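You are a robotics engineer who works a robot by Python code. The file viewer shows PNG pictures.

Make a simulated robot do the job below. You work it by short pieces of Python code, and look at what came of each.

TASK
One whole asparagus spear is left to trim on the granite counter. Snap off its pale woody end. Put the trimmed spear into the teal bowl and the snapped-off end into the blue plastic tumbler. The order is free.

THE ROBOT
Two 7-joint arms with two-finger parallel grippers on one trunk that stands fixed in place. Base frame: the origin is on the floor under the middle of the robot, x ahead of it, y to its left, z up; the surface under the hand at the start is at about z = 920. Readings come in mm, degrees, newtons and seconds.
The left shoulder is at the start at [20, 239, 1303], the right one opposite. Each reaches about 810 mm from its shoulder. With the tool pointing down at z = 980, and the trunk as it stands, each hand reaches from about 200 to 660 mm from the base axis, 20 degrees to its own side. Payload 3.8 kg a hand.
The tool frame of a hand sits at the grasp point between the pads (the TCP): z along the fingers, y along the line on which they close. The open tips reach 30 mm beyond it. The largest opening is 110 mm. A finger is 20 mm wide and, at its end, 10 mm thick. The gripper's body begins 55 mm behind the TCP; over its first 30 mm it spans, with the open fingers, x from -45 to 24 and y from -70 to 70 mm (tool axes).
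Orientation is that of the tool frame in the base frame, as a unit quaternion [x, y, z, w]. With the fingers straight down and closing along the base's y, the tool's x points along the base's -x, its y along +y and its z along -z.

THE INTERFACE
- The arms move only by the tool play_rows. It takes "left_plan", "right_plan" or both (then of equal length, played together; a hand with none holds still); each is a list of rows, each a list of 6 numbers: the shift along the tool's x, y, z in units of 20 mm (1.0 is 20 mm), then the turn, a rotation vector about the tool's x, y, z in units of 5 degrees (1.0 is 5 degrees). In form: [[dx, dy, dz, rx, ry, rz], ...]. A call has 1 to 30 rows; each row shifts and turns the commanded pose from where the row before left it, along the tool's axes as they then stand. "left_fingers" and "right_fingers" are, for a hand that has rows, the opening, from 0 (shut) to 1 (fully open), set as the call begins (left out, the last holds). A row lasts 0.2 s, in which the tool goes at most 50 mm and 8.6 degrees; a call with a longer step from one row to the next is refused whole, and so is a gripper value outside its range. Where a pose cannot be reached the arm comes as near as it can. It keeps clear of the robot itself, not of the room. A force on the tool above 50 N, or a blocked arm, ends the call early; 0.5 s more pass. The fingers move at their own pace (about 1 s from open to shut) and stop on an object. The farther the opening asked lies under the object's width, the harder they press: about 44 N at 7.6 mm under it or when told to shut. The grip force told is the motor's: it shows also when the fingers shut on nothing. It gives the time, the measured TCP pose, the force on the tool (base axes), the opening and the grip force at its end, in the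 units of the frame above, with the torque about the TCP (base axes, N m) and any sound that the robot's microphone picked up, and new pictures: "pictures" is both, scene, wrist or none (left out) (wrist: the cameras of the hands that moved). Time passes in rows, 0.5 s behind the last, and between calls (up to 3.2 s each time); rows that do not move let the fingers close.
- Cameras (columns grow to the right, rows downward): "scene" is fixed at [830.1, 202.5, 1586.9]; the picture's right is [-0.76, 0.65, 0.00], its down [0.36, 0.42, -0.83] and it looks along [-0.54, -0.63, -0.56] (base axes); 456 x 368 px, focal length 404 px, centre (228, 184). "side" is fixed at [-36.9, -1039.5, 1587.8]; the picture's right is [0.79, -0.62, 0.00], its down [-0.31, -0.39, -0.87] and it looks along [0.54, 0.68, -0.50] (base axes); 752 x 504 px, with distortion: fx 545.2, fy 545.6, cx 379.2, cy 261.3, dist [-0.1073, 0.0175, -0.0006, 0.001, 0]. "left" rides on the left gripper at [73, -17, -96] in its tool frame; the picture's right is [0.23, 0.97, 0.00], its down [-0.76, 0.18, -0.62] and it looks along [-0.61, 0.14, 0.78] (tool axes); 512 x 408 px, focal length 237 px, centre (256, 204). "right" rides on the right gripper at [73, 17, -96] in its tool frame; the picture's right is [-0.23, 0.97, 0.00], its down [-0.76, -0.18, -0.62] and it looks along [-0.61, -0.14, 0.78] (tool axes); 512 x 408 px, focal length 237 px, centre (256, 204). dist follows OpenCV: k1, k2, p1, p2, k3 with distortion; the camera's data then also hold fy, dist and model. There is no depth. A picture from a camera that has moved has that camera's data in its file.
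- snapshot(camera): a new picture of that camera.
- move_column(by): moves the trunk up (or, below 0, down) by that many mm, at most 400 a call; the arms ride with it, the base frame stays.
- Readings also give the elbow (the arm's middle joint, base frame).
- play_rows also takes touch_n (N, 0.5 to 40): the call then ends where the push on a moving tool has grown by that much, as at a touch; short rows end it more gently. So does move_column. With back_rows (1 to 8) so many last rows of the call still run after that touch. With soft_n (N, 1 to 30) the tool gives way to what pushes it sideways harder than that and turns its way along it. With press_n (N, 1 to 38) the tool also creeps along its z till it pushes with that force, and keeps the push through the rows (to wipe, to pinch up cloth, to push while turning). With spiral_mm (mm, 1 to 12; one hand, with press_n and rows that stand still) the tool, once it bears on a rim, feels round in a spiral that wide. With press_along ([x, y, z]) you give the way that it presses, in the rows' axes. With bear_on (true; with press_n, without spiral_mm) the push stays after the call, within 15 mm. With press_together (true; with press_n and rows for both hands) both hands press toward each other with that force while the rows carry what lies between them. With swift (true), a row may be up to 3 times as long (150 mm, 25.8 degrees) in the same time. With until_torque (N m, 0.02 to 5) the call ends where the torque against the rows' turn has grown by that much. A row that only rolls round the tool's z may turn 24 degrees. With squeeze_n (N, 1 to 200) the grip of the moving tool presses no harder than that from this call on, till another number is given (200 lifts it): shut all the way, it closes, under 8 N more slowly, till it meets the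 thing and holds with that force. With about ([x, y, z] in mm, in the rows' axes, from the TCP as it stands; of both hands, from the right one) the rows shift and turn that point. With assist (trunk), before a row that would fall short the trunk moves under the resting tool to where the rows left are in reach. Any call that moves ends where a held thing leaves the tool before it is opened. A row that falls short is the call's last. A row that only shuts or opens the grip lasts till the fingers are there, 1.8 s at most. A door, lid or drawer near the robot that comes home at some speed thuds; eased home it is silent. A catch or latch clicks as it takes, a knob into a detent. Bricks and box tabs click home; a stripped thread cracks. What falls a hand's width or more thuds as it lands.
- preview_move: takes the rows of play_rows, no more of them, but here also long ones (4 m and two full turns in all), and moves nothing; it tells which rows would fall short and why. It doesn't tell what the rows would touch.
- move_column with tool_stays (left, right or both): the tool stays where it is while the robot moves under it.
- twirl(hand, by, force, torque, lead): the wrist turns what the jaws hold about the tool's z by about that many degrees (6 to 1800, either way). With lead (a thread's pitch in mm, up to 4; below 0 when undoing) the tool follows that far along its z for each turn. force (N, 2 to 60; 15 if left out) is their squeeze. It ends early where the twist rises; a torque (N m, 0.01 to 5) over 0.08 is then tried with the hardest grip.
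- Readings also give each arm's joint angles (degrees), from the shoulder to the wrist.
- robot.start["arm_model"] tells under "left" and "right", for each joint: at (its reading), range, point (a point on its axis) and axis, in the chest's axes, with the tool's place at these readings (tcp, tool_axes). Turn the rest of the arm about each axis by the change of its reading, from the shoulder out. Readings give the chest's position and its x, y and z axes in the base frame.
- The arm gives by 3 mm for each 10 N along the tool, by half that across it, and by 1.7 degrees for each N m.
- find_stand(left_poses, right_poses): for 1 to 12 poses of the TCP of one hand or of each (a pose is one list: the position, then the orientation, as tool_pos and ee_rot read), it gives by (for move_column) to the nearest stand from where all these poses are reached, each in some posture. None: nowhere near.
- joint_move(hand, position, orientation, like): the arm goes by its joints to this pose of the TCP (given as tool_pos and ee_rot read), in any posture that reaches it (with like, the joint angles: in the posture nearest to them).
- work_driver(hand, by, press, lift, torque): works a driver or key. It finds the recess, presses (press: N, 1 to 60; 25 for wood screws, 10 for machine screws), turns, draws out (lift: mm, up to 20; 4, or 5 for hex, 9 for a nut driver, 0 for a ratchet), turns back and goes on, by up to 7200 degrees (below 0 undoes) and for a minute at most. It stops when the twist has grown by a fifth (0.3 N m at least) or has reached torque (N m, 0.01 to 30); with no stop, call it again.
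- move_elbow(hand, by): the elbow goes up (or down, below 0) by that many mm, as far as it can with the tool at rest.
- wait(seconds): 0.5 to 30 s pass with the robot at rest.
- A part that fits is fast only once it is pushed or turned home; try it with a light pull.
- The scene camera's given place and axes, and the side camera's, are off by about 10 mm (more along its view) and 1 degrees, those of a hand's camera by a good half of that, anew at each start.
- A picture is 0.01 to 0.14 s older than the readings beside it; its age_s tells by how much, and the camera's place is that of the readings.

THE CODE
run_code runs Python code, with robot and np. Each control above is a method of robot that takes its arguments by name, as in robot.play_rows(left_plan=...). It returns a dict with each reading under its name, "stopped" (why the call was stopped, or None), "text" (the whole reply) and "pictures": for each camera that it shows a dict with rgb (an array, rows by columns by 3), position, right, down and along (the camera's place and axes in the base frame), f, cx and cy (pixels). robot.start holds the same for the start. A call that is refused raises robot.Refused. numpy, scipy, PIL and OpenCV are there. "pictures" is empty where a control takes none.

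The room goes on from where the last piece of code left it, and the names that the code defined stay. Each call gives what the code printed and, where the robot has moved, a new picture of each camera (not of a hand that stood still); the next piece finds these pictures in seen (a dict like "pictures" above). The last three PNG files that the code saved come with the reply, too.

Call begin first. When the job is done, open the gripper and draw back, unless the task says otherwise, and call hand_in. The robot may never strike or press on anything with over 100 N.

Request:
begin()

```text
The code runs in /workdir/runs/start0.
t: 0.0
left_tool_pos: [356.5, -11.7, 1305.1]
left_ee_rot: [0.0, 1.0, 0.001, 0.001]
left_force: [-0.3, -0.7, 0.3]
left_wrist_torque: [-0.04, 0.0, 0.01]
left_opening: 110.0
left_gripper_force: 0.0
left_joint angles: [109.7, 11.5, -78.1, 95.3, -68.8, 103.2, -91.6]
left_elbow: [321.1, 275.1, 1417.4]
right_tool_pos: [267.8, -405.4, 1322.3]
right_ee_rot: [0.0, 1.0, 0.0, 0.001]
right_force: [1.0, 0.7, 0.2]
right_wrist_torque: [-0.04, 0.01, -0.01]
right_opening: 109.7
right_gripper_force: 0.0
right_joint angles: [14.1, 107.9, 16.1, 119.3, -58.6, 106.3, -145.8]
right_elbow: [20.9, -542.4, 1417.1]
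trunk travel left (down, up): [-400.0, 170.0]
chest position: [0.6, 0.4, 1303.8]
chest axes: [[1.0, 0.0, 0.0], [0.0, 1.0, 0.0], [0.0, 0.0, 1.0]]
at 0 s; pictures: scene, right, left, side
```

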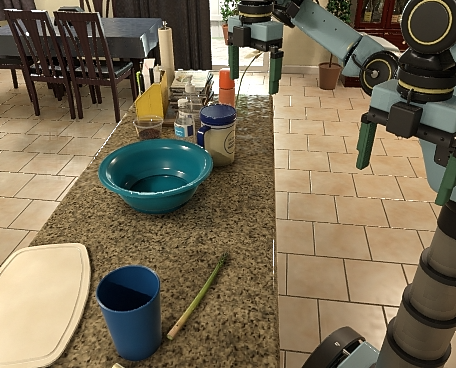

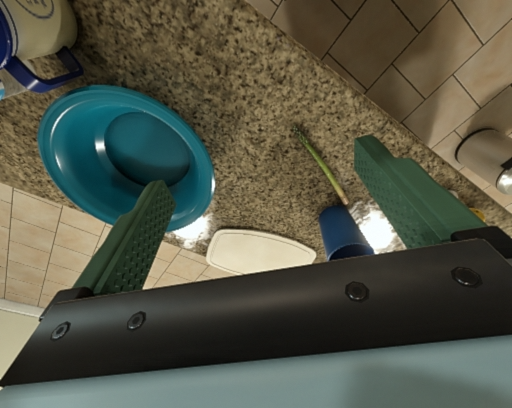

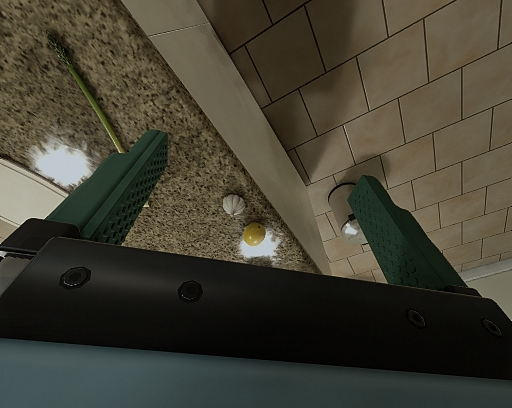

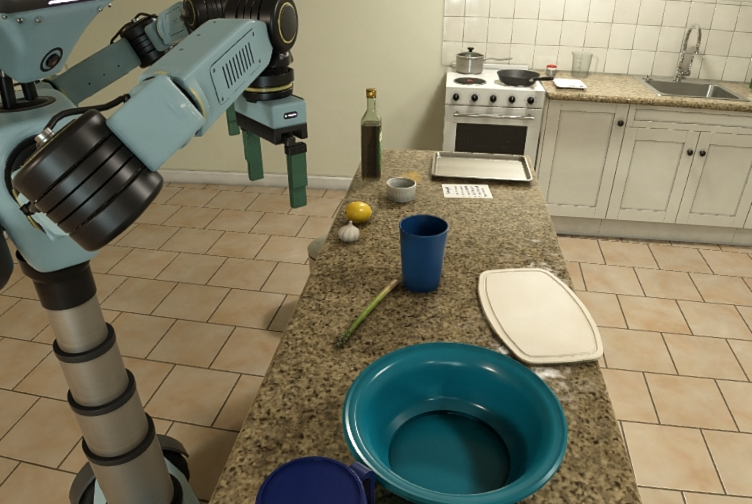

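```python
import numpy as np, cv2
from PIL import Image
from scipy.spatial.transform import Rotation as R
S=robot.start
print(S.keys())
for k,p in S['pictures'].items():
    print(k,{a:(b if a!='rgb' else b.shape) for a,b in p.items()})
print(S['arm_model'])
def up(p,name,box=None,s=3):
    im=Image.fromarray(p['rgb'])
    if box: im=im.crop(box)
    im=im.resize((int(im.width*s),int(im.height*s)),Image.LANCZOS); im.save(name)
up(S['pictures']['scene'],'a.png',(60,120,300,368),4)
up(S['pictures']['side'],'b.png',(300,180,620,504),3)
```

```text
dict_keys(['stopped', 'text', 't', 'left_tool_pos', 'left_ee_rot', 'left_force', 'left_wrist_torque', 'left_opening', 'left_gripper_force', 'left_joint angles', 'left_elbow', 'right_tool_pos', 'right_ee_rot', 'right_force', 'right_wrist_torque', 'right_opening', 'right_gripper_force', 'right_joint angles', 'right_elbow', 'trunk travel left (down, up)', 'chest position', 'chest axes', 'pictures', 'arm_model'])
scene {'position': array([ 830.1,  202.5, 1586.9]), 'right': array([-0.7564,  0.6541,  0.    ]), 'down': array([ 0.3642,  0.4212, -0.8306]), 'along': array([-0.5433, -0.6283, -0.5569]), 'f': 403.8, 'cx': 228.0, 'cy': 184.0, 'age_s': 0.06, 'rgb': (368, 456, 3)}
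right {'position': array([ 195.5, -389.2, 1417.6]), 'right': array([ 0.2288,  0.9734, -0.0011]), 'down': array([ 0.7613, -0.1782,  0.6234]), 'along': array([ 0.6066, -0.1435, -0.782 ]), 'f': 237.2, 'cx': 256.0, 'cy': 204.0, 'age_s': 0.043, 'rgb': (408, 512, 3)}
left {'position': array([ 283. ,  -29.5, 1401.8]), 'right': array([-2.285e-01,  9.735e-01,  8.000e-04]), 'down': array([0.7615, 0.1782, 0.6232]), 'along': array([ 0.6066,  0.143 , -0.7821]), 'f': 237.2, 'cx': 256.0, 'cy': 204.0, 'age_s': 0.025, 'rgb': (408, 512, 3)}
side {'position': array([  -36.9, -1039.5,  1587.8]), 'right': array([ 0.787 , -0.6169,  0.    ]), 'down': array([-0.3056, -0.3898, -0.8687]), 'along': array([ 0.5359,  0.6837, -0.4953]), 'f': 545.2, 'cx': 379.2, 'cy': 261.3, 'fy': 545.6, 'dist': array([-0.1073,  0.0175, -0.0006,  0.001 ,  0.    ]), 'model': 'radial', 'age_s': 0.084, 'rgb': (504, 752, 3)}
{'left': {'at': [109.67, 11.49, -78.09, 95.34, -68.76, 103.2, -91.58], 'range': [[-66.0, 170.0], [-23.0, 147.0], [-147.0, 147.0], [2.0, 144.0], [-164.0, 164.0], [-115.0, 115.0], [-172.0, 172.0]], 'point': [[20.0, 169.8, 0.0], [20.0, 238.8, 0.0], [109.3, 258.1, 31.9], [320.9, 274.7, 114.0], [351.0, 185.2, 146.2], [356.7, -11.7, 192.3], [356.6, -11.7, 137.3]], 'axis': [[0.0, -1.0, 0.0], [-0.3365, 0.0, 0.9417], [-0.9228, -0.1993, -0.3298], [0.368, -0.2022, -0.9076], [-0.0278, 0.9732, -0.2281], [0.9996, 0.0285, -0.0003], [0.0003, -0.0003, 1.0]], 'slides': [False, False, False, False, False, False, False], 'tcp': [356.6, -11.7, 2.3], 'tool_axes': [[-1.0, -0.0009, 0.0003], [-0.0009, 1.0, 0.0003], [-0.0003, 0.0003, -1.0]]}, 'right': {'at': [14.1, 107.91, 16.05, 119.27, -58.65, 106.32, -145.8], 'range': [[-66.0, 170.0], [-23.0, 147.0], [-147.0, 147.0], [2.0, 144.0], [-164.0, 164.0], [-115.0, 115.0], [-172.0,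 172.0]], 'point': [[20.0, -169.8, 0.0], [20.0, -238.8, 0.0], [12.8, -330.8, 28.8], [21.5, -543.1, 110.6], [107.7, -515.0, 152.1], [268.4, -405.9, 209.0], [268.4, -405.9, 154.0]], 'axis': [[0.0, -1.0, 0.0], [-0.9699, 0.0, -0.2436], [-0.0749, -0.9516, 0.2982], [-0.4909, 0.2955, 0.8196], [0.7938, 0.5394, 0.281], [-0.562, 0.8271, 0.0], [0.0, 0.0, -1.0]], 'slides': [False, False, False, False, False, False, False], 'tcp': [268.4, -405.9, 19.0], 'tool_axes': [[-1.0, 0.0, 0.0], [0.0, 1.0, 0.0], [0.0, 0.0, -1.0]]}}
at 0 s; pictures: a.png, b.png
```

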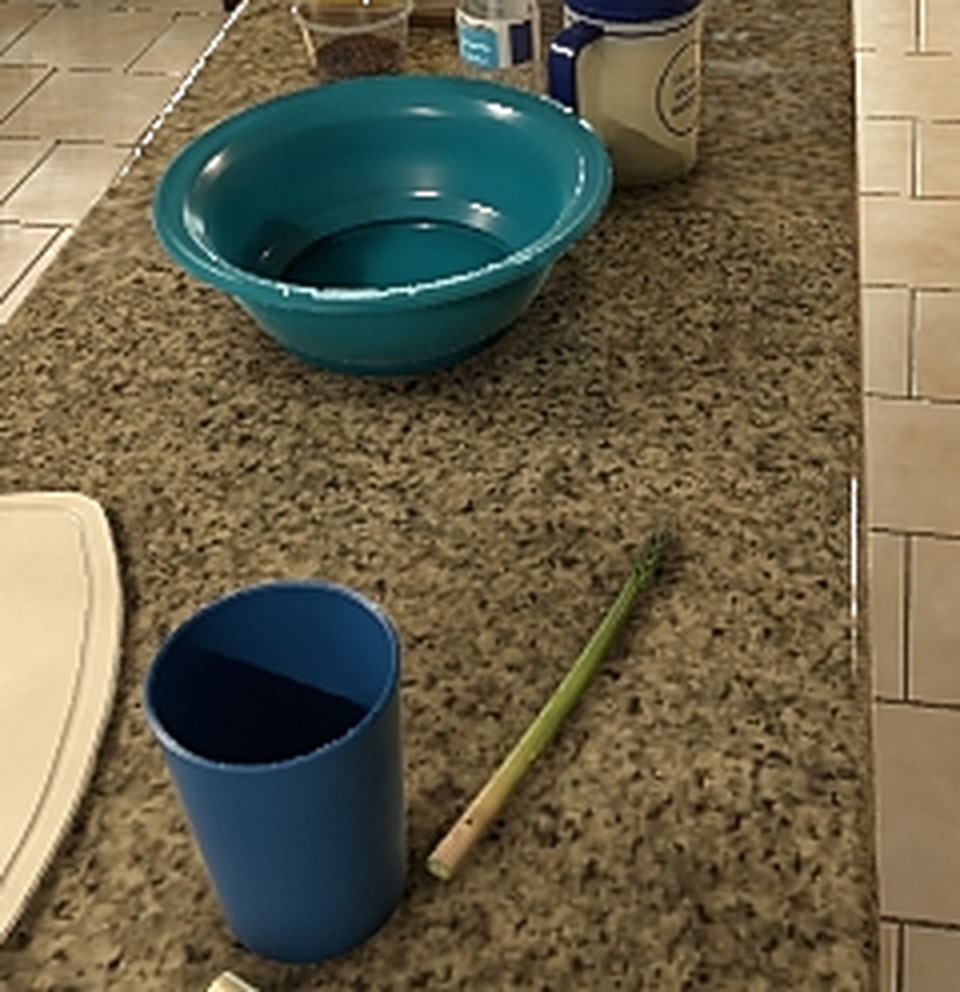

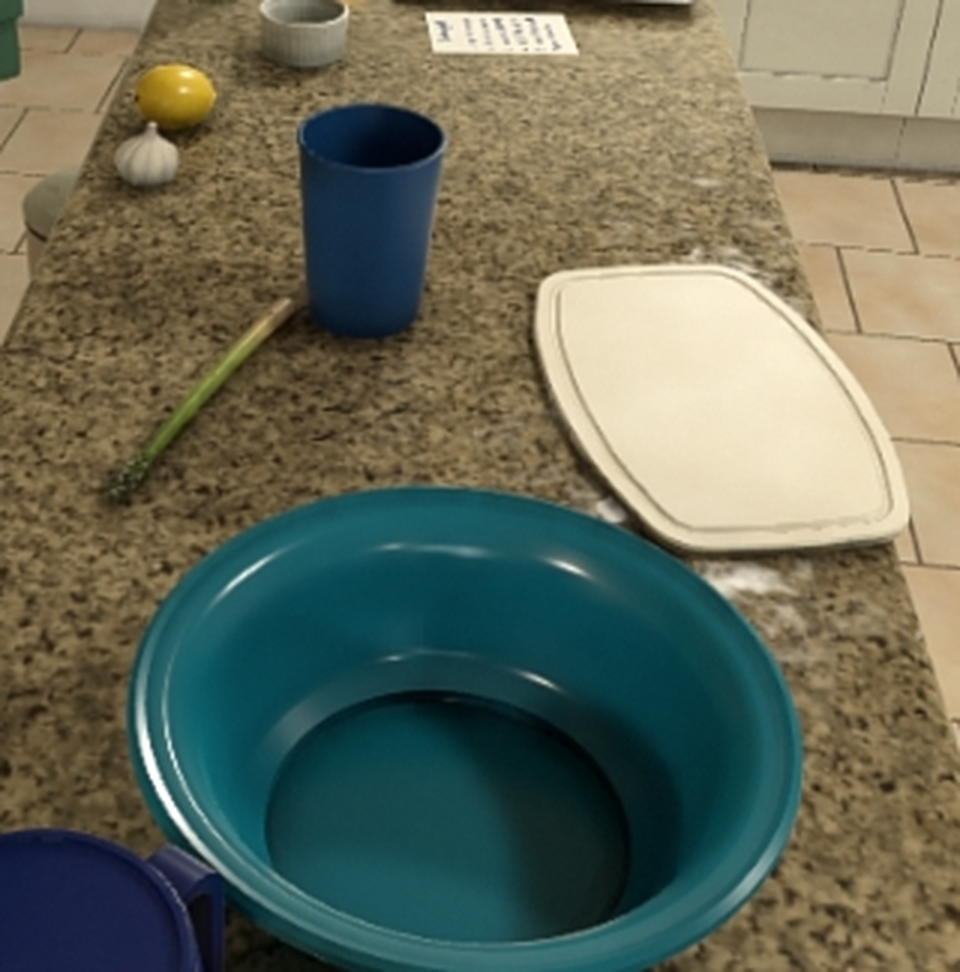

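```python
def ray(p,u,v):
    if 'dist' in p:
        K=np.array([[p['f'],0,p['cx']],[0,p['fy'],p['cy']],[0,0,1]])
        x,y=cv2.undistortPoints(np.array([[[u,v]]],float),K,np.array(p['dist']))[0,0]
    else:
        x=(u-p['cx'])/p['f']; y=(v-p['cy'])/p['f']
    d=p['along']+x*p['right']+y*p['down']
    return np.array(p['position'],float),d/np.linalg.norm(d)
def onz(p,u,v,z):
    o,d=ray(p,u,v); return o+d*(z-o[2])/d[2]
def tri(*obs):
    A=np.zeros((3,3));b=np.zeros(3);rs=[]
    for p,u,v in obs:
        o,d=ray(p,u,v);M=np.eye(3)-np.outer(d,d);A+=M;b+=M@o;rs.append((o,M))
    X=np.linalg.solve(A,b)
    return X.round(1),[round(float(np.linalg.norm(M@(X-o))),1) for o,M in rs]
def proj(p,X):
    d=np.array(X,float)-p['position'];x=d@p['right']/(d@p['along']);y=d@p['down']/(d@p['along'])
    if 'dist' in p:
        K=np.array([[p['f'],0,p['cx']],[0,p['fy'],p['cy']],[0,0,1]])
        return cv2.projectPoints(np.array([[x,y,1.]]),np.zeros(3),np.zeros(3),K,np.array(p['dist']))[0][0,0]
    return np.array([p['cx']+p['f']*x,p['cy']+p['f']*y])
P=S['pictures'];sc,sd,le,ri=P['scene'],P['side'],P['left'],P['right']
print('butt',tri((sc,60+440/4,120+868/4),(sd,300+288/3,180+303/3),(ri,346,203)))
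print('tip',tri((sc,60+662/4,120+535/4),(sd,300+115/3,180+497/3),(ri,295,127),(le,50,35)))
print('butt z',onz(sc,60+440/4,120+868/4,926),onz(sd,300+288/3,180+303/3,926))
print('tip z',onz(sc,60+662/4,120+535/4,926),onz(sd,300+115/3,180+497/3,926))
print('cup top',tri((sc,60+273/4,120+675/4),(sd,300+372/3,180+136/3)))
print('bowl top',tri((sc,60+383/4,120+183/4),(sd,300+466/3,180+720/3)))
for z in (1000,1010,1020,1050):
    print(z,onz(sc,60+148/4,120+690/4,z),onz(sc,60+400/4,120+660/4,z),onz(sd,300+299/3,180+136/3,z),onz(sd,300+446/3,180+136/3,z))
```

```text
butt (array([ 621.1, -238.1,  935.2]), [22.7, 17.0, 11.4])
tip (array([ 390.4, -343.6,  931.3]), [20.8, 17.5, 9.0, 7.8])
butt z [ 605.15925262 -224.13505712  926.        ] [ 653.10106605 -221.96752378  926.        ]
tip z [ 381.20351452 -325.55546512  926.        ] [ 413.93301583 -336.20254584  926.        ]
cup top (array([ 669.4, -263.7, 1074.6]), [18.7, 18.7])
bowl top (array([ 372.1, -661.2, 1011.8]), [19.4, 19.4])
1000 [ 679.59017742 -344.71041451 1000.        ] [ 580.78298898 -283.42699392 1000.        ] [ 748.97055584 -118.58032675 1000.        ] [ 844.29132996 -192.97069053 1000.        ]
1010 [ 682.15466579 -335.38667257 1010.        ] [ 585.0310212  -275.14744044 1010.        ] [ 735.60086281 -134.24755494 1010.        ] [ 829.29998375 -207.37234602 1010.        ]
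1020 [ 684.71915417 -326.06293063 1020.        ] [ 589.27905342 -266.86788696 1020.        ] [ 722.23116979 -149.91478314 1020.        ] [ 814.30863755 -221.7740015  1020.        ]
1050 [ 692.41261928 -298.0917048  1050.        ] [ 602.02315008 -242.02922651 1050.        ] [ 682.12209072 -196.91646772 1050.        ] [ 769.33459893 -264.97896796 1050.        ]
at 0 s; pictures: none, as the robot has not moved
```

```python
ST={'last':S}
def pose(h,r=None):
    r=r or ST['last']
    return np.array(r[h+'_tool_pos'],float),R.from_quat(r[h+'_ee_rot'])
def down(yaw,tilt=0,roll=0):
    # tool -x along heading yaw; tilt about tool y, roll about tool x
    return R.from_euler('z',yaw,degrees=True)*R.from_quat([0,1,0,0])*R.from_euler('y',tilt,degrees=True)*R.from_euler('x',roll,degrees=True)
def rows_from(poses):
    out=[]
    for (p0,r0),(p1,r1) in zip(poses[:-1],poses[1:]):
        d=r0.inv().apply(p1-p0)/20
        w=(r0.inv()*r1).as_rotvec(degrees=True)/5
        out.append([float(x) for x in list(d)+list(w)])
    return out
def interp(p0,r0,p1,r1,n):
    w=(r0.inv()*r1).as_rotvec()
    return [(p0+(p1-p0)*i/n,r0*R.from_rotvec(w*i/n)) for i in range(n+1)]
def plan(h,p,r,mm=25,deg=5,n=None):
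    p0,r0=pose(h);p=np.array(p,float)
    if r is None: r=r0
    if n is None: n=max(1,int(np.ceil(max(np.linalg.norm(p-p0)/mm,np.degrees((r0.inv()*r).magnitude())/deg))))
    return rows_from(interp(p0,r0,p,r,n))
def rep(r,hs=('left','right')):
    print('t',r['t'],'stopped',r['stopped'])
    for h in hs:
        if h+'_tool_pos' in r:
            print(' ',h,r[h+'_tool_pos'],r[h+'_ee_rot'],'F',r[h+'_force'],'T',r[h+'_wrist_torque'],'open',r[h+'_opening'],r[h+'_gripper_force'],'J',r[h+'_joint angles'])
    for l in r['text'].split('\n'):
        if any(w in l.lower() for w in ('sound','heard','short','microphone')): print('  >>',l)
def play(**k):
    r=robot.play_rows(**k);ST['last']=r;return r
def go(h,p,r=None,mm=25,deg=5,f=None,**k):
    rows=plan(h,p,r,mm,deg)
    for i in range(0,len(rows),30):
        kk=dict(k);kk[h+'_plan']=rows[i:i+30]
        if f is not None: kk[h+'_fingers']=f
        res=play(**kk)
        if res['stopped']: break
    rep(res,(h,));return res
def snap(c):
    return robot.snapshot(camera=c)['pictures'][c]
print(robot.preview_move(right_plan=plan('right',[440,-320,1180],down(24)))['text'])
```

```text
every row is in reach
at 0 s; pictures: scene, side
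```

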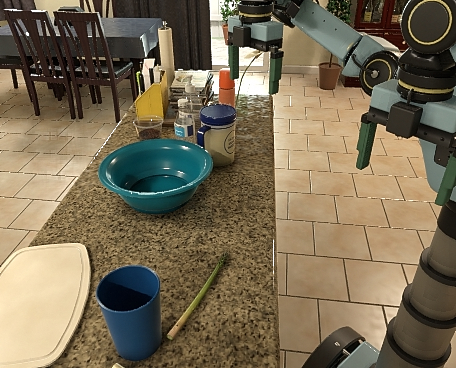

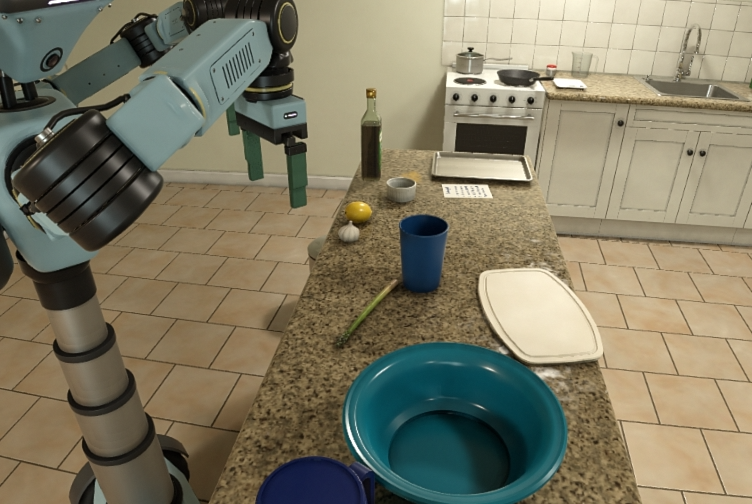

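```python
r=go('right',[440,-320,1150],down(24))
V1=snap('right');up(V1,'a.png',None,2)
```

```text
t 2.7 stopped None
  right [440.3, -323.6, 1149.1] [-0.206, 0.979, -0.001, -0.001] F [-0.1, -0.4, -0.4] T [0.0, 0.01, 0.01] open 109.7 0.1 J [-44.5, 133.7, 32.2, 103.3, -63.3, 65.1, -168.4]
at 3 s; pictures: scene, right, side, a.png
```

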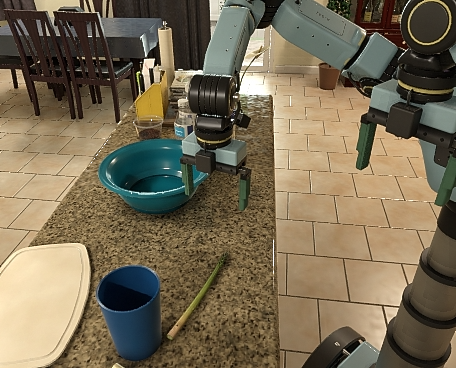

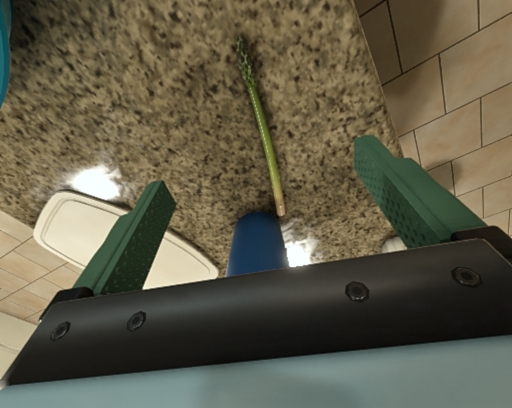

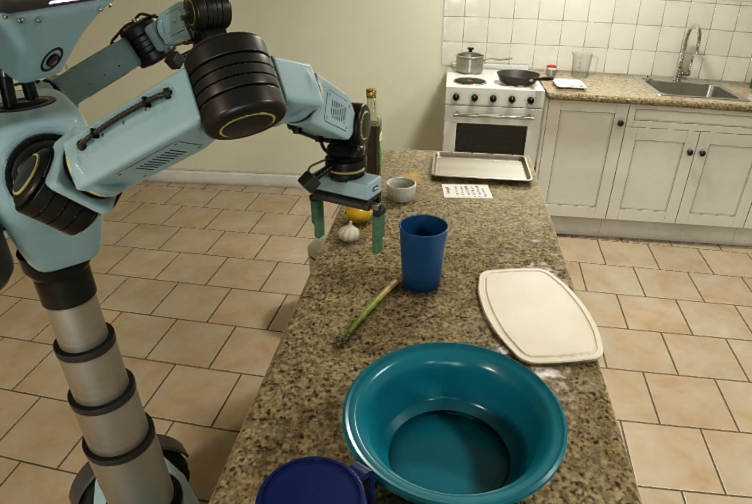

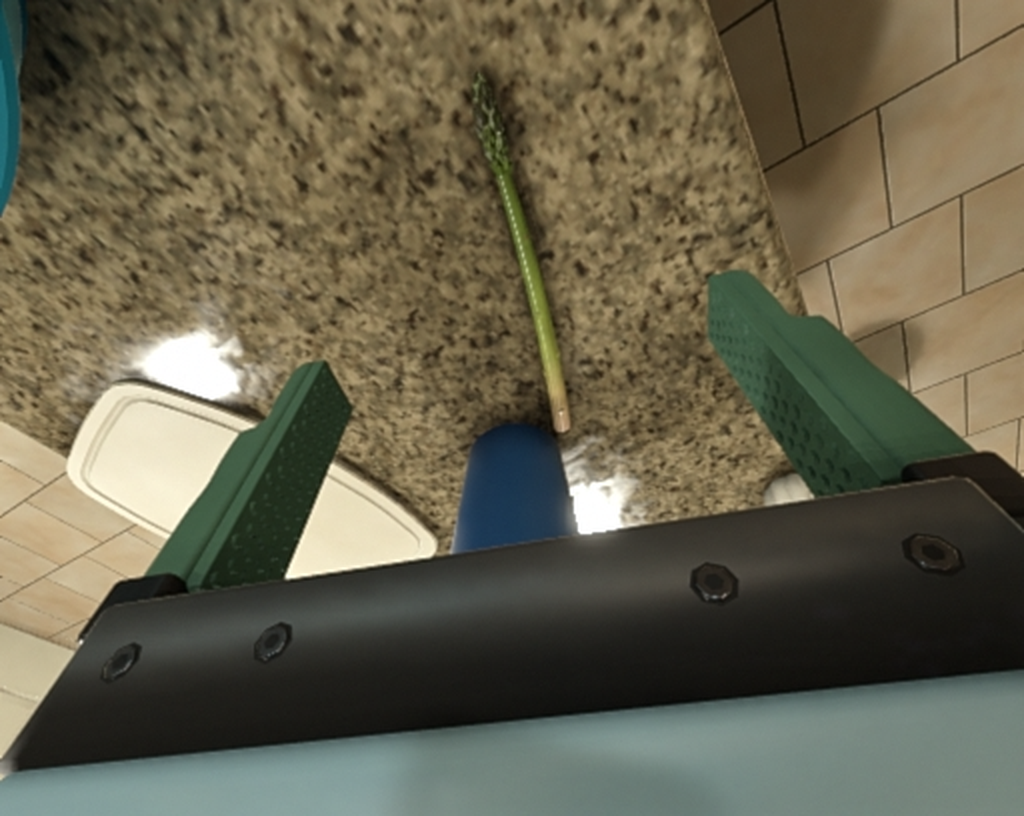

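```python
from scipy.optimize import least_squares
AM=S['arm_model']
def fk(h,q,chest=None,allp=False):
    m=AM[h];chest=np.array(ST['last']['chest position'] if chest is None else chest,float)
    Rm=np.eye(3);t=np.zeros(3);pts=[]
    for i in range(7):
        a=np.array(m['axis'][i]);a=a/np.linalg.norm(a);p=np.array(m['point'][i])
        pts.append(Rm@p+t+chest)
        Ri=R.from_rotvec(a*np.radians(q[i]-m['at'][i])).as_matrix()
        t=t+Rm@(p-Ri@p);Rm=Rm@Ri
    pos=Rm@np.array(m['tcp'])+t+chest
    rot=R.from_matrix(Rm@np.array(m['tool_axes']).T)
    return (pos,rot,pts) if allp else (pos,rot)
def ik(h,p,r,q0,chest=None,wc=0.02):
    rg=np.array(AM[h]['range']);mid=rg.mean(1);half=(rg[:,1]-rg[:,0])/2
    def f(q):
        pp,rr=fk(h,q,chest)
        return np.r_[pp-p,(rr*r.inv()).as_rotvec(degrees=True)*3,wc*50*((q-mid)/half)**3]
    s=least_squares(f,np.clip(q0,rg[:,0]+1,rg[:,1]-1),bounds=(rg[:,0],rg[:,1]),max_nfev=60)
    return s.x,np.linalg.norm(s.fun[:6])
rng=np.random.default_rng(0)
def iks(h,p,r,n=8,chest=None):
    rg=np.array(AM[h]['range']);out=[]
    for i in range(n):
        q,e=ik(h,np.array(p,float),r,rng.uniform(rg[:,0],rg[:,1])*0.7+0.3*rg.mean(1),chest)
        if e<2 and not any(np.abs(q-o).max()<15 for o in out): out.append(q)
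    for q in out: print('   ',q.round(0),'elbow',fk(h,q,chest,True)[2][3].round(0))
    return out
def frame(x,z):
    x=np.array(x,float);z=np.array(z,float);z/=np.linalg.norm(z);x=x-z*(x@z);x/=np.linalg.norm(x)
    return R.from_matrix(np.c_[x,np.cross(z,x),z])
print(ST['last']['chest position'],fk('right',ST['last']['right_joint angles'])[0])
print(onz(V1,562/2,430/2,926),onz(V1,480/2,72/2,926))
print(tri((V1,281,215),(ri,346,203)),tri((V1,240,36),(ri,295,127),(le,50,35)))
print('pick');iks('right',[540,-270,950],down(24))
print('pick rev');iks('right',[540,-270,950],down(204))
for nm,xr in (('butt fwd',[-1,0,0]),('butt down',[0,0,1]),('butt up',[0,0,-1])):
    print(nm,'R');iks('right',[400,-20,1180],frame(xr,[0,1,0]))
    print(nm,'L');iks('left',np.array([400,0,1180])-50*np.array(xr),frame(-np.array(xr),[0,-1,0]))
```

```text
[0.6, 0.3, 1303.8] [ 441.84718025 -323.05194257 1149.33640563]
[ 633.32891552 -241.95881363  926.        ] [ 388.82693047 -351.05049061  926.        ]
(array([ 679. , -228. ,  869.3]), [2.8, 2.8]) (array([ 388.5, -351.2,  928.6]), [0.4, 4.1, 4.2])
pick
    [  93.  -23.  129.   69. -109.  -56.  -63.] elbow [ 327. -133. 1299.]
    [  43.   20.  -27.   69. -147.  103.  172.] elbow [ 251. -336. 1099.]
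    [  77.   36.  -97.   69.  -95.   72. -170.] elbow [ 290. -404. 1235.]
pick rev
    [  74.   36.  -93.   69.   82.  -74. -170.] elbow [ 287. -405. 1226.]
    [ 48. -19.  41.  69. 138.  99. -52.] elbow [ 268. -149. 1114.]
    [ 75.  36. -94.  69. -97.  74.  10.] elbow [ 288. -405. 1228.]
    [ 94. -22. 134.  69.  67.  54. -62.] elbow [ 329. -140. 1308.]
butt fwd R
    [ 26.  23. -25. 111. 105. -60.  37.] elbow [ 176. -354. 1044.]
    [  90.   46. -113.  111.   31.   31.  136.] elbow [ 264. -452. 1292.]
    [  25.   22.  -24.  111.  -75.   60. -142.] elbow [ 175. -350. 1042.]
butt fwd L
    [ 100.   34. -126.   99. -132.  -42.  128.] elbow [ 301.  398. 1334.]
    [ 54.  37. -62.  99. -37.  38.  13.] elbow [ 250.  411. 1154.]
    [ 39.  26. -38.  99. -64.  52.  29.] elbow [ 225.  363. 1085.]
butt down R
    [ 29.  29. -32. 111. 111. -53. 125.] elbow [ 184. -381. 1064.]
    [ 61.  48. -76. 111. -20.  29. -91.] elbow [ 232. -457. 1194.]
    [ 39.  39. -47. 111. 126. -41. 116.] elbow [ 203. -424. 1111.]
    [  97.   43. -123.  111. -137.  -35.   36.] elbow [ 272. -441. 1320.]
    [ 40.  40. -49. 111. -53.  40. -65.] elbow [ 205. -428. 1116.]
butt down L
    [  84.   41. -114.  106. -145.  -32. -143.] elbow [ 280.  429. 1263.]
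    [ 53.  42. -74. 106. -25.  30.  86.] elbow [ 231.  435. 1154.]
    [ 34.  34. -47. 106. 123. -42. -70.] elbow [ 192.  399. 1081.]
butt up R
    [ 61.  48. -76. 111. -20.  29.  89.] elbow [ 232. -457. 1193.]
    [  92.   45. -116.  111. -145.  -32. -138.] elbow [ 267. -449. 1301.]
    [ 32.  33. -36. 111. 115. -49. -58.] elbow [ 190. -397. 1078.]
    [ 50.  45. -63. 111. -37.  33. 103.] elbow [ 220. -447. 1157.]
butt up L
    [  80.   46.  -91.  114.    2.   23. -103.] elbow [ 260.  453. 1260.]
    [ 52.  40. -56. 114. 129. -33. 122.] elbow [ 237.  429. 1155.]
    [ -66.  145.   45.  114.   63.   40. -152.] elbow [ 281.  408. 1397.]
    [ 35.  25. -31. 114. 105. -53. 137.] elbow [ 212.  362. 1073.]
    [ 40.  31. -39. 114. -68.  45. -47.] elbow [ 221.  391. 1100.]
at 3 s; pictures: none, as the robot has not moved
```

```python
q0=np.array(ST['last']['right_joint angles'])
for qq in ([70,45,-85,90,85,-75,10],[-44,133,32,103,117,-65,12]):
    q1,e=ik('right',np.array([440,-340,1230.]),down(24),np.array(qq,float),wc=0.002)
    print(q1.round(0),e)
    for s in np.linspace(0,1,7):
        p,r,pts=fk('right',q0+(q1-q0)*s,allp=True);print(p.round(0),r.apply([0,0,1]).round(2),pts[3].round(0),pts[5].round(0))
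print(robot.find_stand(left_poses=[[670,-255,1120]+list(frame([0,0,1],[0.8,-0.6,-0.1]).as_quat())])['text'])
```

```text
[ 106.   60.  -90.   99.  100. -102.   16.] 0.001458700364127589
[ 442. -323. 1149.] [-0. -0. -1.] [ 203. -461. 1453.] [ 442. -323. 1339.]
[ 488. -363. 1252.] [ 0.51  0.44 -0.73] [ 106. -510. 1458.] [ 391. -448. 1392.]
[ 516. -473. 1349.] [ 0.94  0.29 -0.18] [  40. -544. 1408.] [ 338. -528. 1384.]
[ 516. -582. 1334.] [ 0.98 -0.18 -0.06] [  30. -560. 1339.] [ 329. -549. 1345.]
[ 529. -565. 1240.] [ 0.85 -0.28 -0.45] [  74. -558. 1291.] [ 368. -511. 1324.]
[ 517. -440. 1192.] [ 0.53 -0.04 -0.85] [ 144. -538. 1294.] [ 417. -433. 1353.]
[ 440. -340. 1230.] [ 0.  0. -1.] [ 199. -504. 1354.] [ 440. -340. 1420.]
[-39. 130.  39.  99. 119. -79.   8.] 0.0015233270399292334
[ 442. -323. 1149.] [-0. -0. -1.] [ 203. -461. 1453.] [ 442. -323. 1339.]
[ 482. -222. 1198.] [ 0.21  0.54 -0.82] [ 198. -463. 1455.] [ 443. -325. 1353.]
[ 550. -198. 1277.] [ 0.56  0.68 -0.47] [ 194. -466. 1456.] [ 444. -328. 1366.]
[ 606. -251. 1322.] [ 0.86  0.42 -0.3 ] [ 190. -468. 1457.] [ 443. -331. 1379.]
[ 610. -327. 1302.] [ 0.88  0.04 -0.48] [ 185. -471. 1458.] [ 443. -333. 1393.]
[ 547. -362. 1250.] [ 0.55 -0.14 -0.82] [ 181. -473. 1459.] [ 442. -337. 1406.]
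[ 440. -340. 1230.] [ 0. -0. -1.] [ 176. -475. 1460.] [ 440. -340. 1420.]
by: None
at 3 s; pictures: scene, side
```

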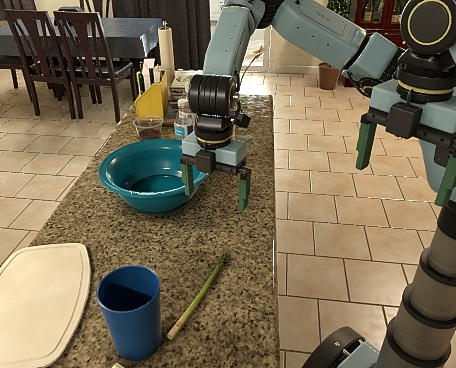

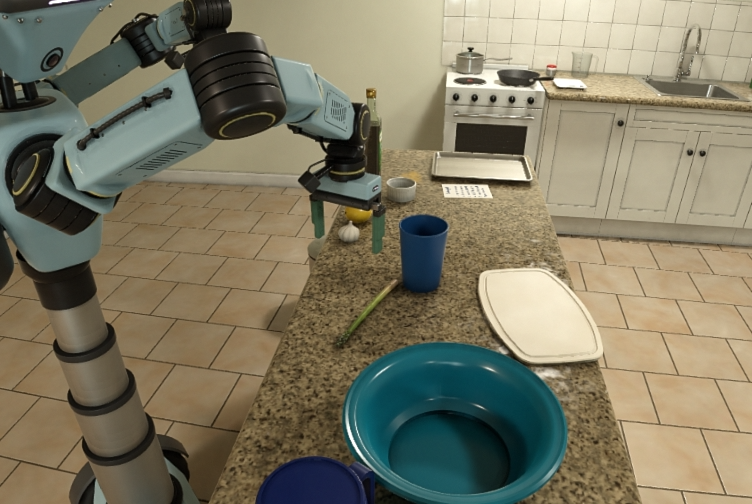

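```python
go('right',[440,-340,1230],down(24))
try:
    r=robot.joint_move(hand='right',position=[480,-420,1220],orientation=list(down(24).as_quat()),like=[104,66,-90,88,95,-100,15]);ST['last']=r;rep(r);print(r['text'])
except robot.Refused as e: print('refused',e)
```

```text
t 4.0 stopped None
  right [441.3, -337.8, 1230.6] [-0.21, 0.978, -0.001, 0.0] F [-0.4, 0.6, 0.6] T [-0.01, -0.01, -0.03] open 109.7 0.1 J [-37.8, 131.2, 37.3, 99.2, -59.7, 78.0, -172.6]
t 10.4 stopped None
  left [356.5, -11.5, 1304.9] [-0.001, 1.0, 0.001, 0.001] F [0.3, 0.6, 0.2] T [0.02, -0.01, -0.01] open 110.0 0.2 J [108.9, 11.5, -77.9, 95.8, -69.4, 103.3, -91.3]
  right [480.0, -418.9, 1219.0] [-0.209, 0.978, -0.001, 0.0] F [-1.0, 0.1, 0.1] T [0.03, 0.01, 0.01] open 109.7 0.0 J [99.0, 60.3, -84.7, 82.6, 92.7, -103.6, -1.2]
t: 10.4
left_tool_pos: [356.5, -11.5, 1304.9]
left_ee_rot: [-0.001, 1.0, 0.001, 0.001]
left_force: [0.3, 0.6, 0.2]
left_wrist_torque: [0.02, -0.01, -0.01]
left_opening: 110.0
left_gripper_force: 0.2
left_joint angles: [108.9, 11.5, -77.9, 95.8, -69.4, 103.3, -91.3]
left_elbow: [323.1, 275.5, 1416.6]
right_tool_pos: [480.0, -418.9, 1219.0]
right_ee_rot: [-0.209, 0.978, -0.001, 0.0]
right_force: [-1.0, 0.1, 0.1]
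right_wrist_torque: [0.03, 0.01, 0.01]
right_opening: 109.7
right_gripper_force: 0.0
right_joint angles: [99.0, 60.3, -84.7, 82.6, 92.7, -103.6, -1.2]
right_elbow: [204.2, -506.1, 1338.3]
trunk travel left (down, up): [-400.0, 170.0]
chest position: [0.2, 0.9, 1307.4]
chest axes: [[1.0, 0.0, 0.0], [0.0, 1.0, -0.0002], [0.0, 0.0002, 1.0]]
at 10 s; pictures: scene, right, side
```

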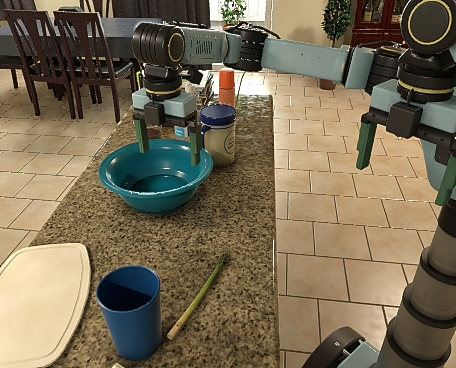

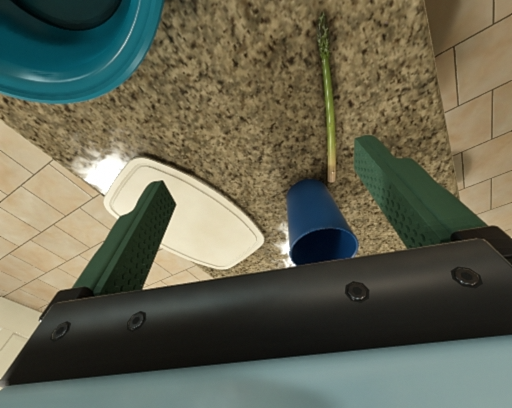

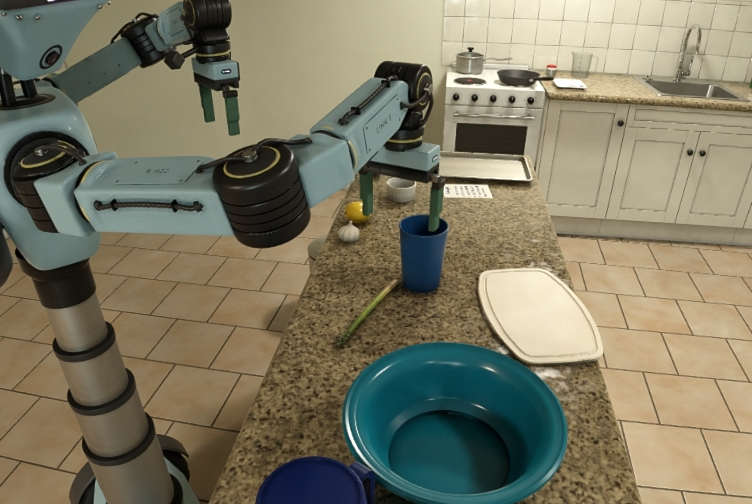

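```python
V2=snap('right')
go('right',[590,-280,1200],down(24))
V3=snap('right');up(V3,'a.png',None,2)
go('right',[520,-290,1120],down(24))
go('right',[520,-290,1030],down(24),mm=15)
V4=snap('right');up(V4,'b.png',None,2)
up(V2,'c.png',None,2)
```

```text
t 12.6 stopped None
  right [588.8, -281.0, 1197.3] [-0.209, 0.978, -0.002, 0.0] F [0.0, -0.2, -0.5] T [0.01, -0.04, -0.05] open 109.7 0.0 J [97.4, 30.3, -87.3, 54.9, 91.4, -99.0, 0.7]
t 14.0 stopped None
  right [518.3, -290.8, 1123.5] [-0.205, 0.979, 0.002, 0.001] F [0.0, -0.6, -0.5] T [0.02, 0.01, -0.01] open 109.7 0.1 J [91.5, 46.1, -89.9, 83.9, 91.2, -91.0, 14.3]
t 15.7 stopped None
  right [523.2, -290.8, 1030.4] [-0.21, 0.978, 0.0, -0.004] F [-0.7, 0.5, -0.3] T [0.0, 0.04, -0.02] open 109.7 0.1 J [82.1, 44.1, -91.5, 80.3, 85.8, -82.4, 12.3]
at 16 s; pictures: scene, right, side, a.png, b.png, c.png
```

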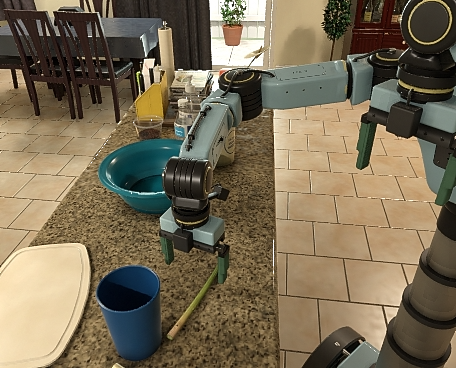

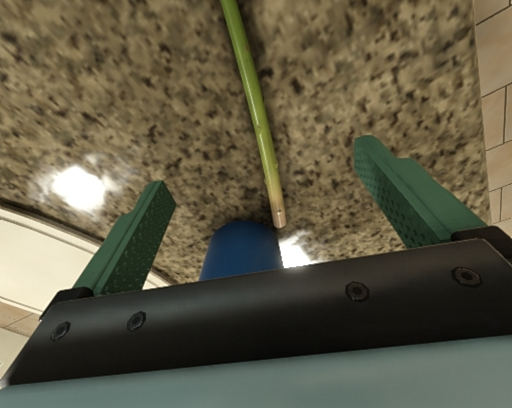

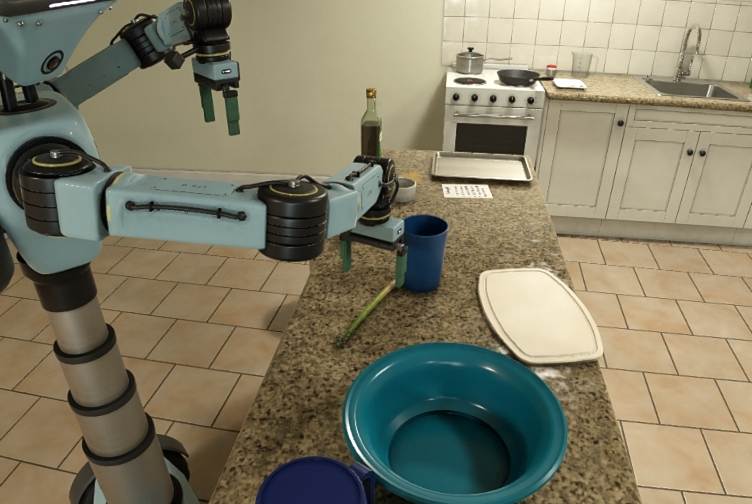

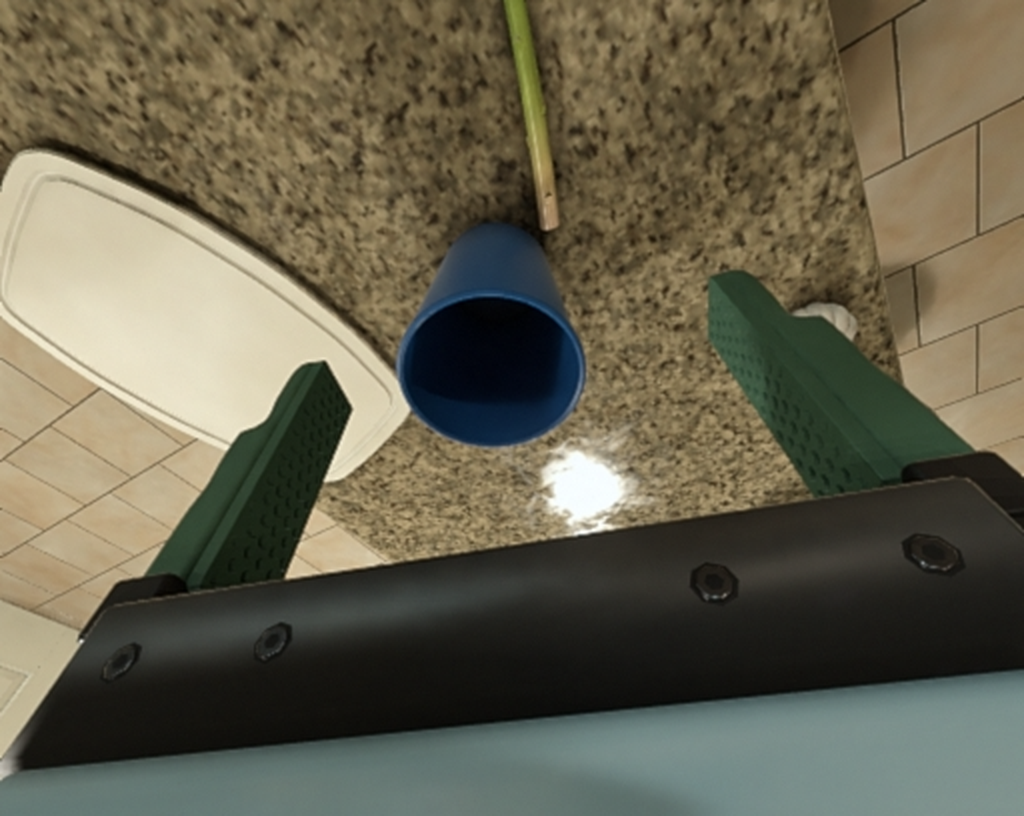

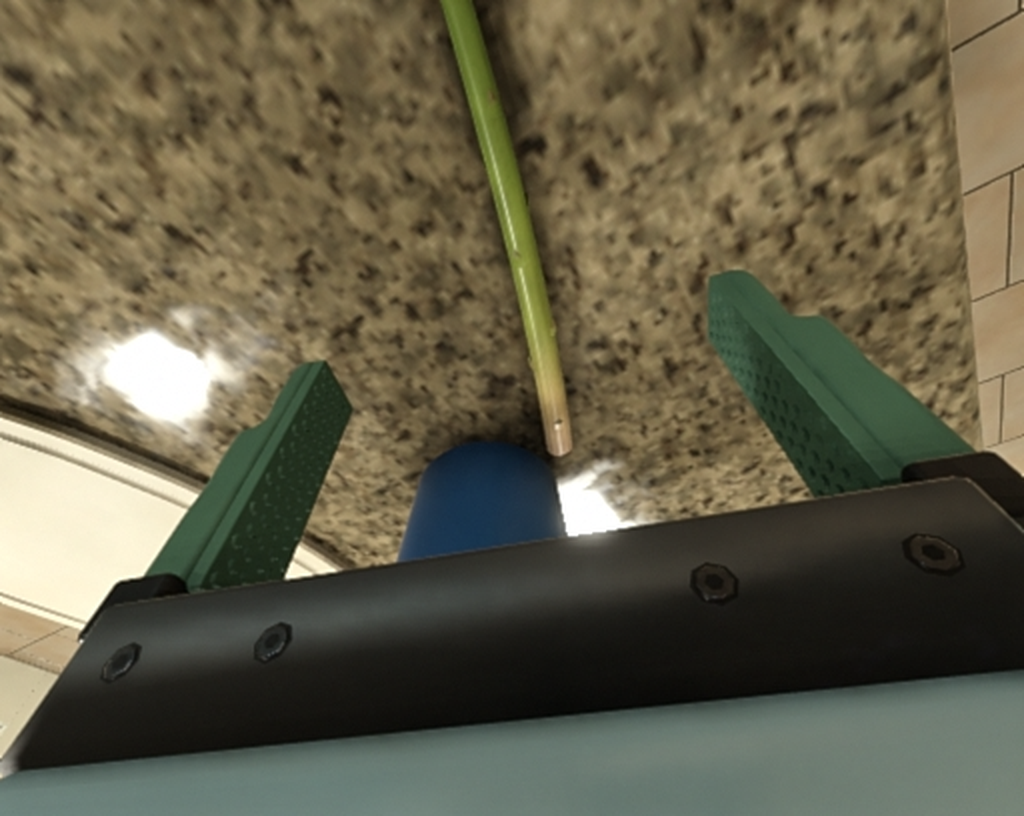

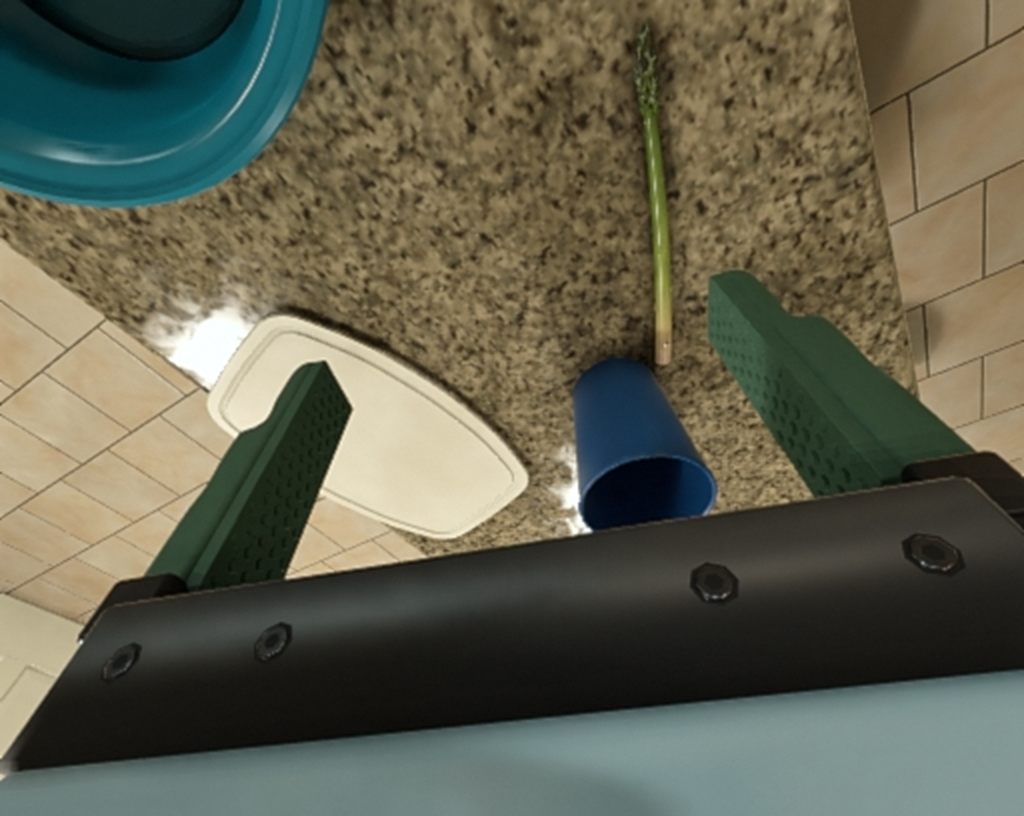

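```python
print('butt',tri((V1,281,215),(V2,331.5,181),(V3,274.5,114.5),(V4,280.5,227)))
print('tip',tri((V1,240,36),(V2,322.5,14),(ri,295,127)))
for z in (920,926,932):
    print(z,[onz(V,u,v,z).round(0)[:2] for V,u,v in((V1,281,215),(V2,331.5,181),(V3,274.5,114.5),(V4,280.5,227))])
rim={'V3':(V3,[(399,368),(585,368),(492,292),(492,445),(425,315),(560,315),(428,424),(556,424)]),'V2':(V2,[(580,505),(716,490),(650,456),(600,470),(700,467)])}
def circ(obs,x0):
    def f(x):
        return [np.linalg.norm(onz(V,u/2,v/2,x[2])[:2]-x[:2])-x[3] for V,l in obs for u,v in l]
    s=least_squares(f,x0);return s.x.round(1),s.fun.round(1)
print(circ(rim.values(),[670,-255,1070,45]))
def ortho(V,c,ang,z,L=300,W=80,s=4):
    a=np.radians(ang);e=np.array([np.cos(a),np.sin(a),0]);n=np.array([-np.sin(a),np.cos(a),0])
    uu,vv=np.meshgrid(np.arange(L*s)/s,np.arange(W*s)/s)
    X=np.array([c[0],c[1],z])+(20-uu)[...,None]*e+(vv-W/2)[...,None]*n
    d=X-V['position'];zz=d@V['along']
    mx=(V['cx']+V['f']*(d@V['right'])/zz).astype(np.float32);my=(V['cy']+V['f']*(d@V['down'])/zz).astype(np.float32)
    im=cv2.remap(V['rgb'],mx,my,cv2.INTER_CUBIC)
    for k in range(0,L-20,10):
        cv2.line(im,((20+k)*s,0),((20+k)*s,25 if k%50 else 50),(255,255,255),1)
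        if k%50==0: cv2.putText(im,str(k),((20+k)*s+3,50),0,0.6,(255,255,255),2)
    cv2.line(im,(0,W*s//2),(40,W*s//2),(255,0,0),1)
    return im
Image.fromarray(np.vstack([ortho(V,[633,-242],24,926) for V in (V1,V3,V4)])).save('a.png')
```

```text
butt (array([ 622.2, -245.9,  937.6]), [1.2, 1.9, 1.0, 2.0])
tip (array([ 389.6, -351.8,  934.5]), [1.7, 0.7, 1.2])
920 [array([ 638., -240.]), array([ 631., -239.]), array([ 628., -245.]), array([ 638., -238.])]
926 [array([ 633., -242.]), array([ 627., -242.]), array([ 626., -245.]), array([ 633., -240.])]
932 [array([ 628., -244.]), array([ 624., -245.]), array([ 624., -246.]), array([ 627., -242.])]
(array([ 668.6, -277. , 1072.5,   51.8]), array([-0.2,  0.8,  0.2, -0.3, -0.5,  1.7,  0.5, -0.5, -0.4,  0.1, -1.6,
        1.9, -1.6]))
at 16 s; pictures: a.png
```

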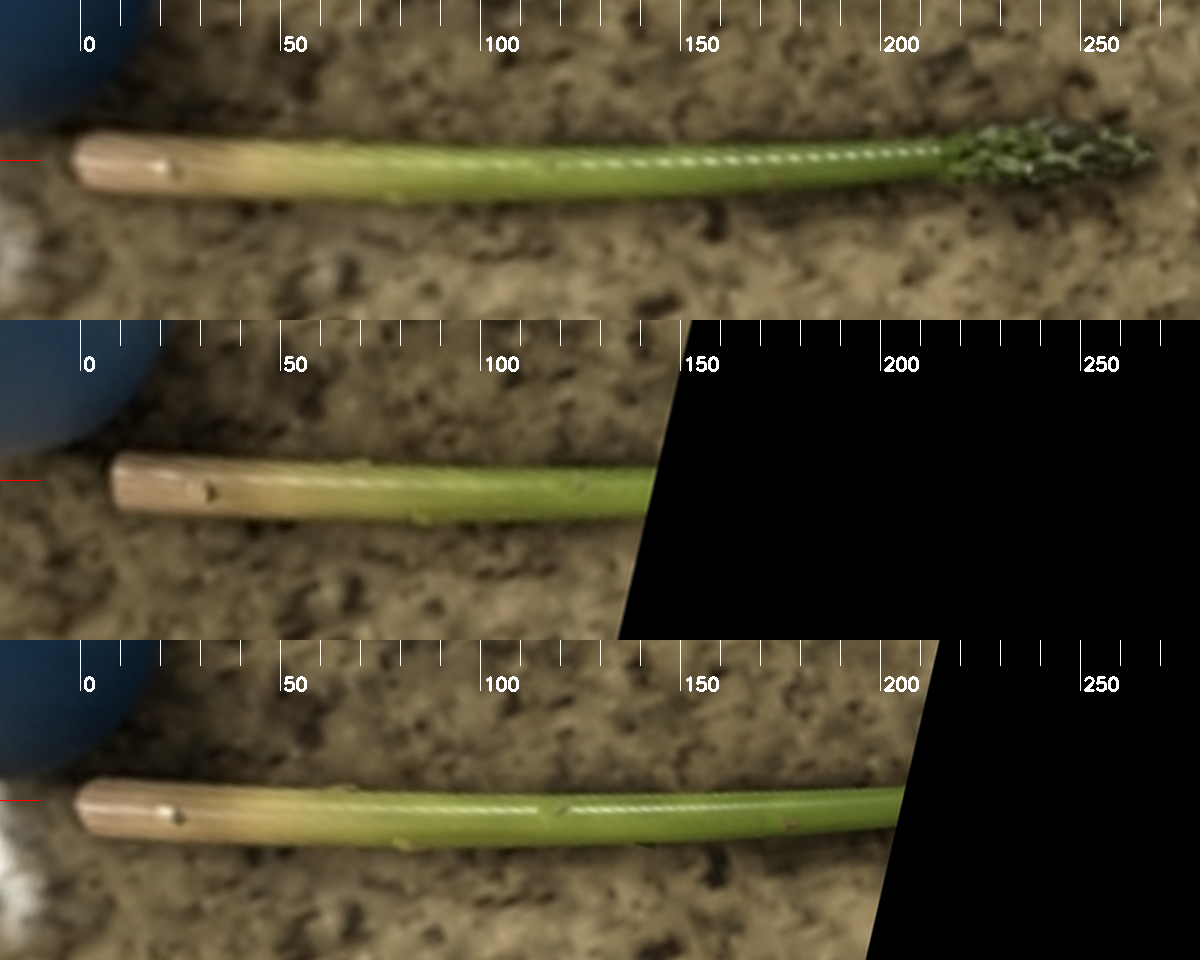

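```python
o=ortho(V3,[624,-246],24,934)
for k in range(0,130,5):
    px=o[160+4:160+24,(20+k)*4:(20+k)*4+12].reshape(-1,3).mean(0);print(k,px.round(0),round(px[0]/px[1],2),round(px[2]/px[1],2))
Image.fromarray(np.vstack([ortho(V,[624,-246],24,933) for V in (V1,V3,V4)])).save('a.png')
def go(h,p,r=None,mm=25,deg=5,f=None,still=2,**k):
    rows=plan(h,p,r,mm,deg)+[[0]*6]*still
    for i in range(0,len(rows),30):
        kk=dict(k);kk[h+'_plan']=rows[i:i+30]
        if f is not None: kk[h+'_fingers']=f
        res=play(**kk)
        if res['stopped']: break
    rep(res,(h,));return res
ST['last']=robot.wait(seconds=0.5);rep(ST['last'])
e=np.array([np.cos(np.radians(24)),np.sin(np.radians(24)),0]);nn=np.array([-e[1],e[0],0])
G=np.array([624,-246,0])-95*e+4*nn;print(G)
go('right',[G[0],G[1],995],down(23),mm=10,f=0.38)
V5=snap('right');up(V5,'b.png',None,2)
```

```text
0 [121.  99.  72.] 1.21 0.73
5 [165. 135. 101.] 1.22 0.75
10 [163. 134.  97.] 1.22 0.72
15 [168. 138.  98.] 1.21 0.71
20 [175. 148. 107.] 1.18 0.72
25 [123. 102.  62.] 1.21 0.61
30 [146. 121.  75.] 1.2 0.62
35 [159. 135.  83.] 1.18 0.62
40 [169. 145.  89.] 1.16 0.61
45 [165. 146.  87.] 1.13 0.59
50 [160. 145.  83.] 1.1 0.57
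55 [159. 147.  83.] 1.08 0.57
60 [158. 149.  84.] 1.06 0.56
65 [154. 147.  79.] 1.04 0.53
70 [145. 143.  74.] 1.02 0.52
75 [138. 140.  69.] 0.99 0.49
80 [138. 140.  65.] 0.99 0.46
85 [137. 141.  65.] 0.98 0.46
90 [134. 139.  63.] 0.97 0.46
95 [129. 135.  60.] 0.95 0.44
100 [123. 129.  55.] 0.95 0.43
105 [125. 132.  57.] 0.95 0.43
110 [124. 131.  54.] 0.94 0.41
115 [119. 126.  55.] 0.95 0.43
120 [122. 131.  55.] 0.93 0.42
125 [123. 133.  54.] 0.92 0.41
t 16.2 stopped None
  left [356.5, -11.6, 1305.1] [-0.001, 1.0, 0.001, 0.001] F [-0.2, -0.8, -0.1] T [0.0, 0.0, -0.01] open 110.0 0.0 J [110.2, 11.4, -78.0, 94.9, -68.3, 103.5, -91.8]
  right [523.1, -290.9, 1030.8] [-0.209, 0.978, 0.001, -0.002] F [-0.3, -0.3, -0.4] T [0.02, 0.0, 0.01] open 109.7 0.1 J [82.1, 44.2, -91.5, 80.3, 85.8, -82.4, 12.4]
[ 535.58623495 -280.98579926    0.        ]
t 17.5 stopped None
  right [534.6, -278.5, 994.6] [-0.2, 0.98, 0.0, 0.0] F [0.0, 0.2, -0.3] T [0.03, 0.02, -0.04] open 41.9 0.1 J [80.4, 40.1, -94.5, 75.1, 85.5, -77.9, 12.7]
at 18 s; pictures: scene, right, side, a.png, b.png
```

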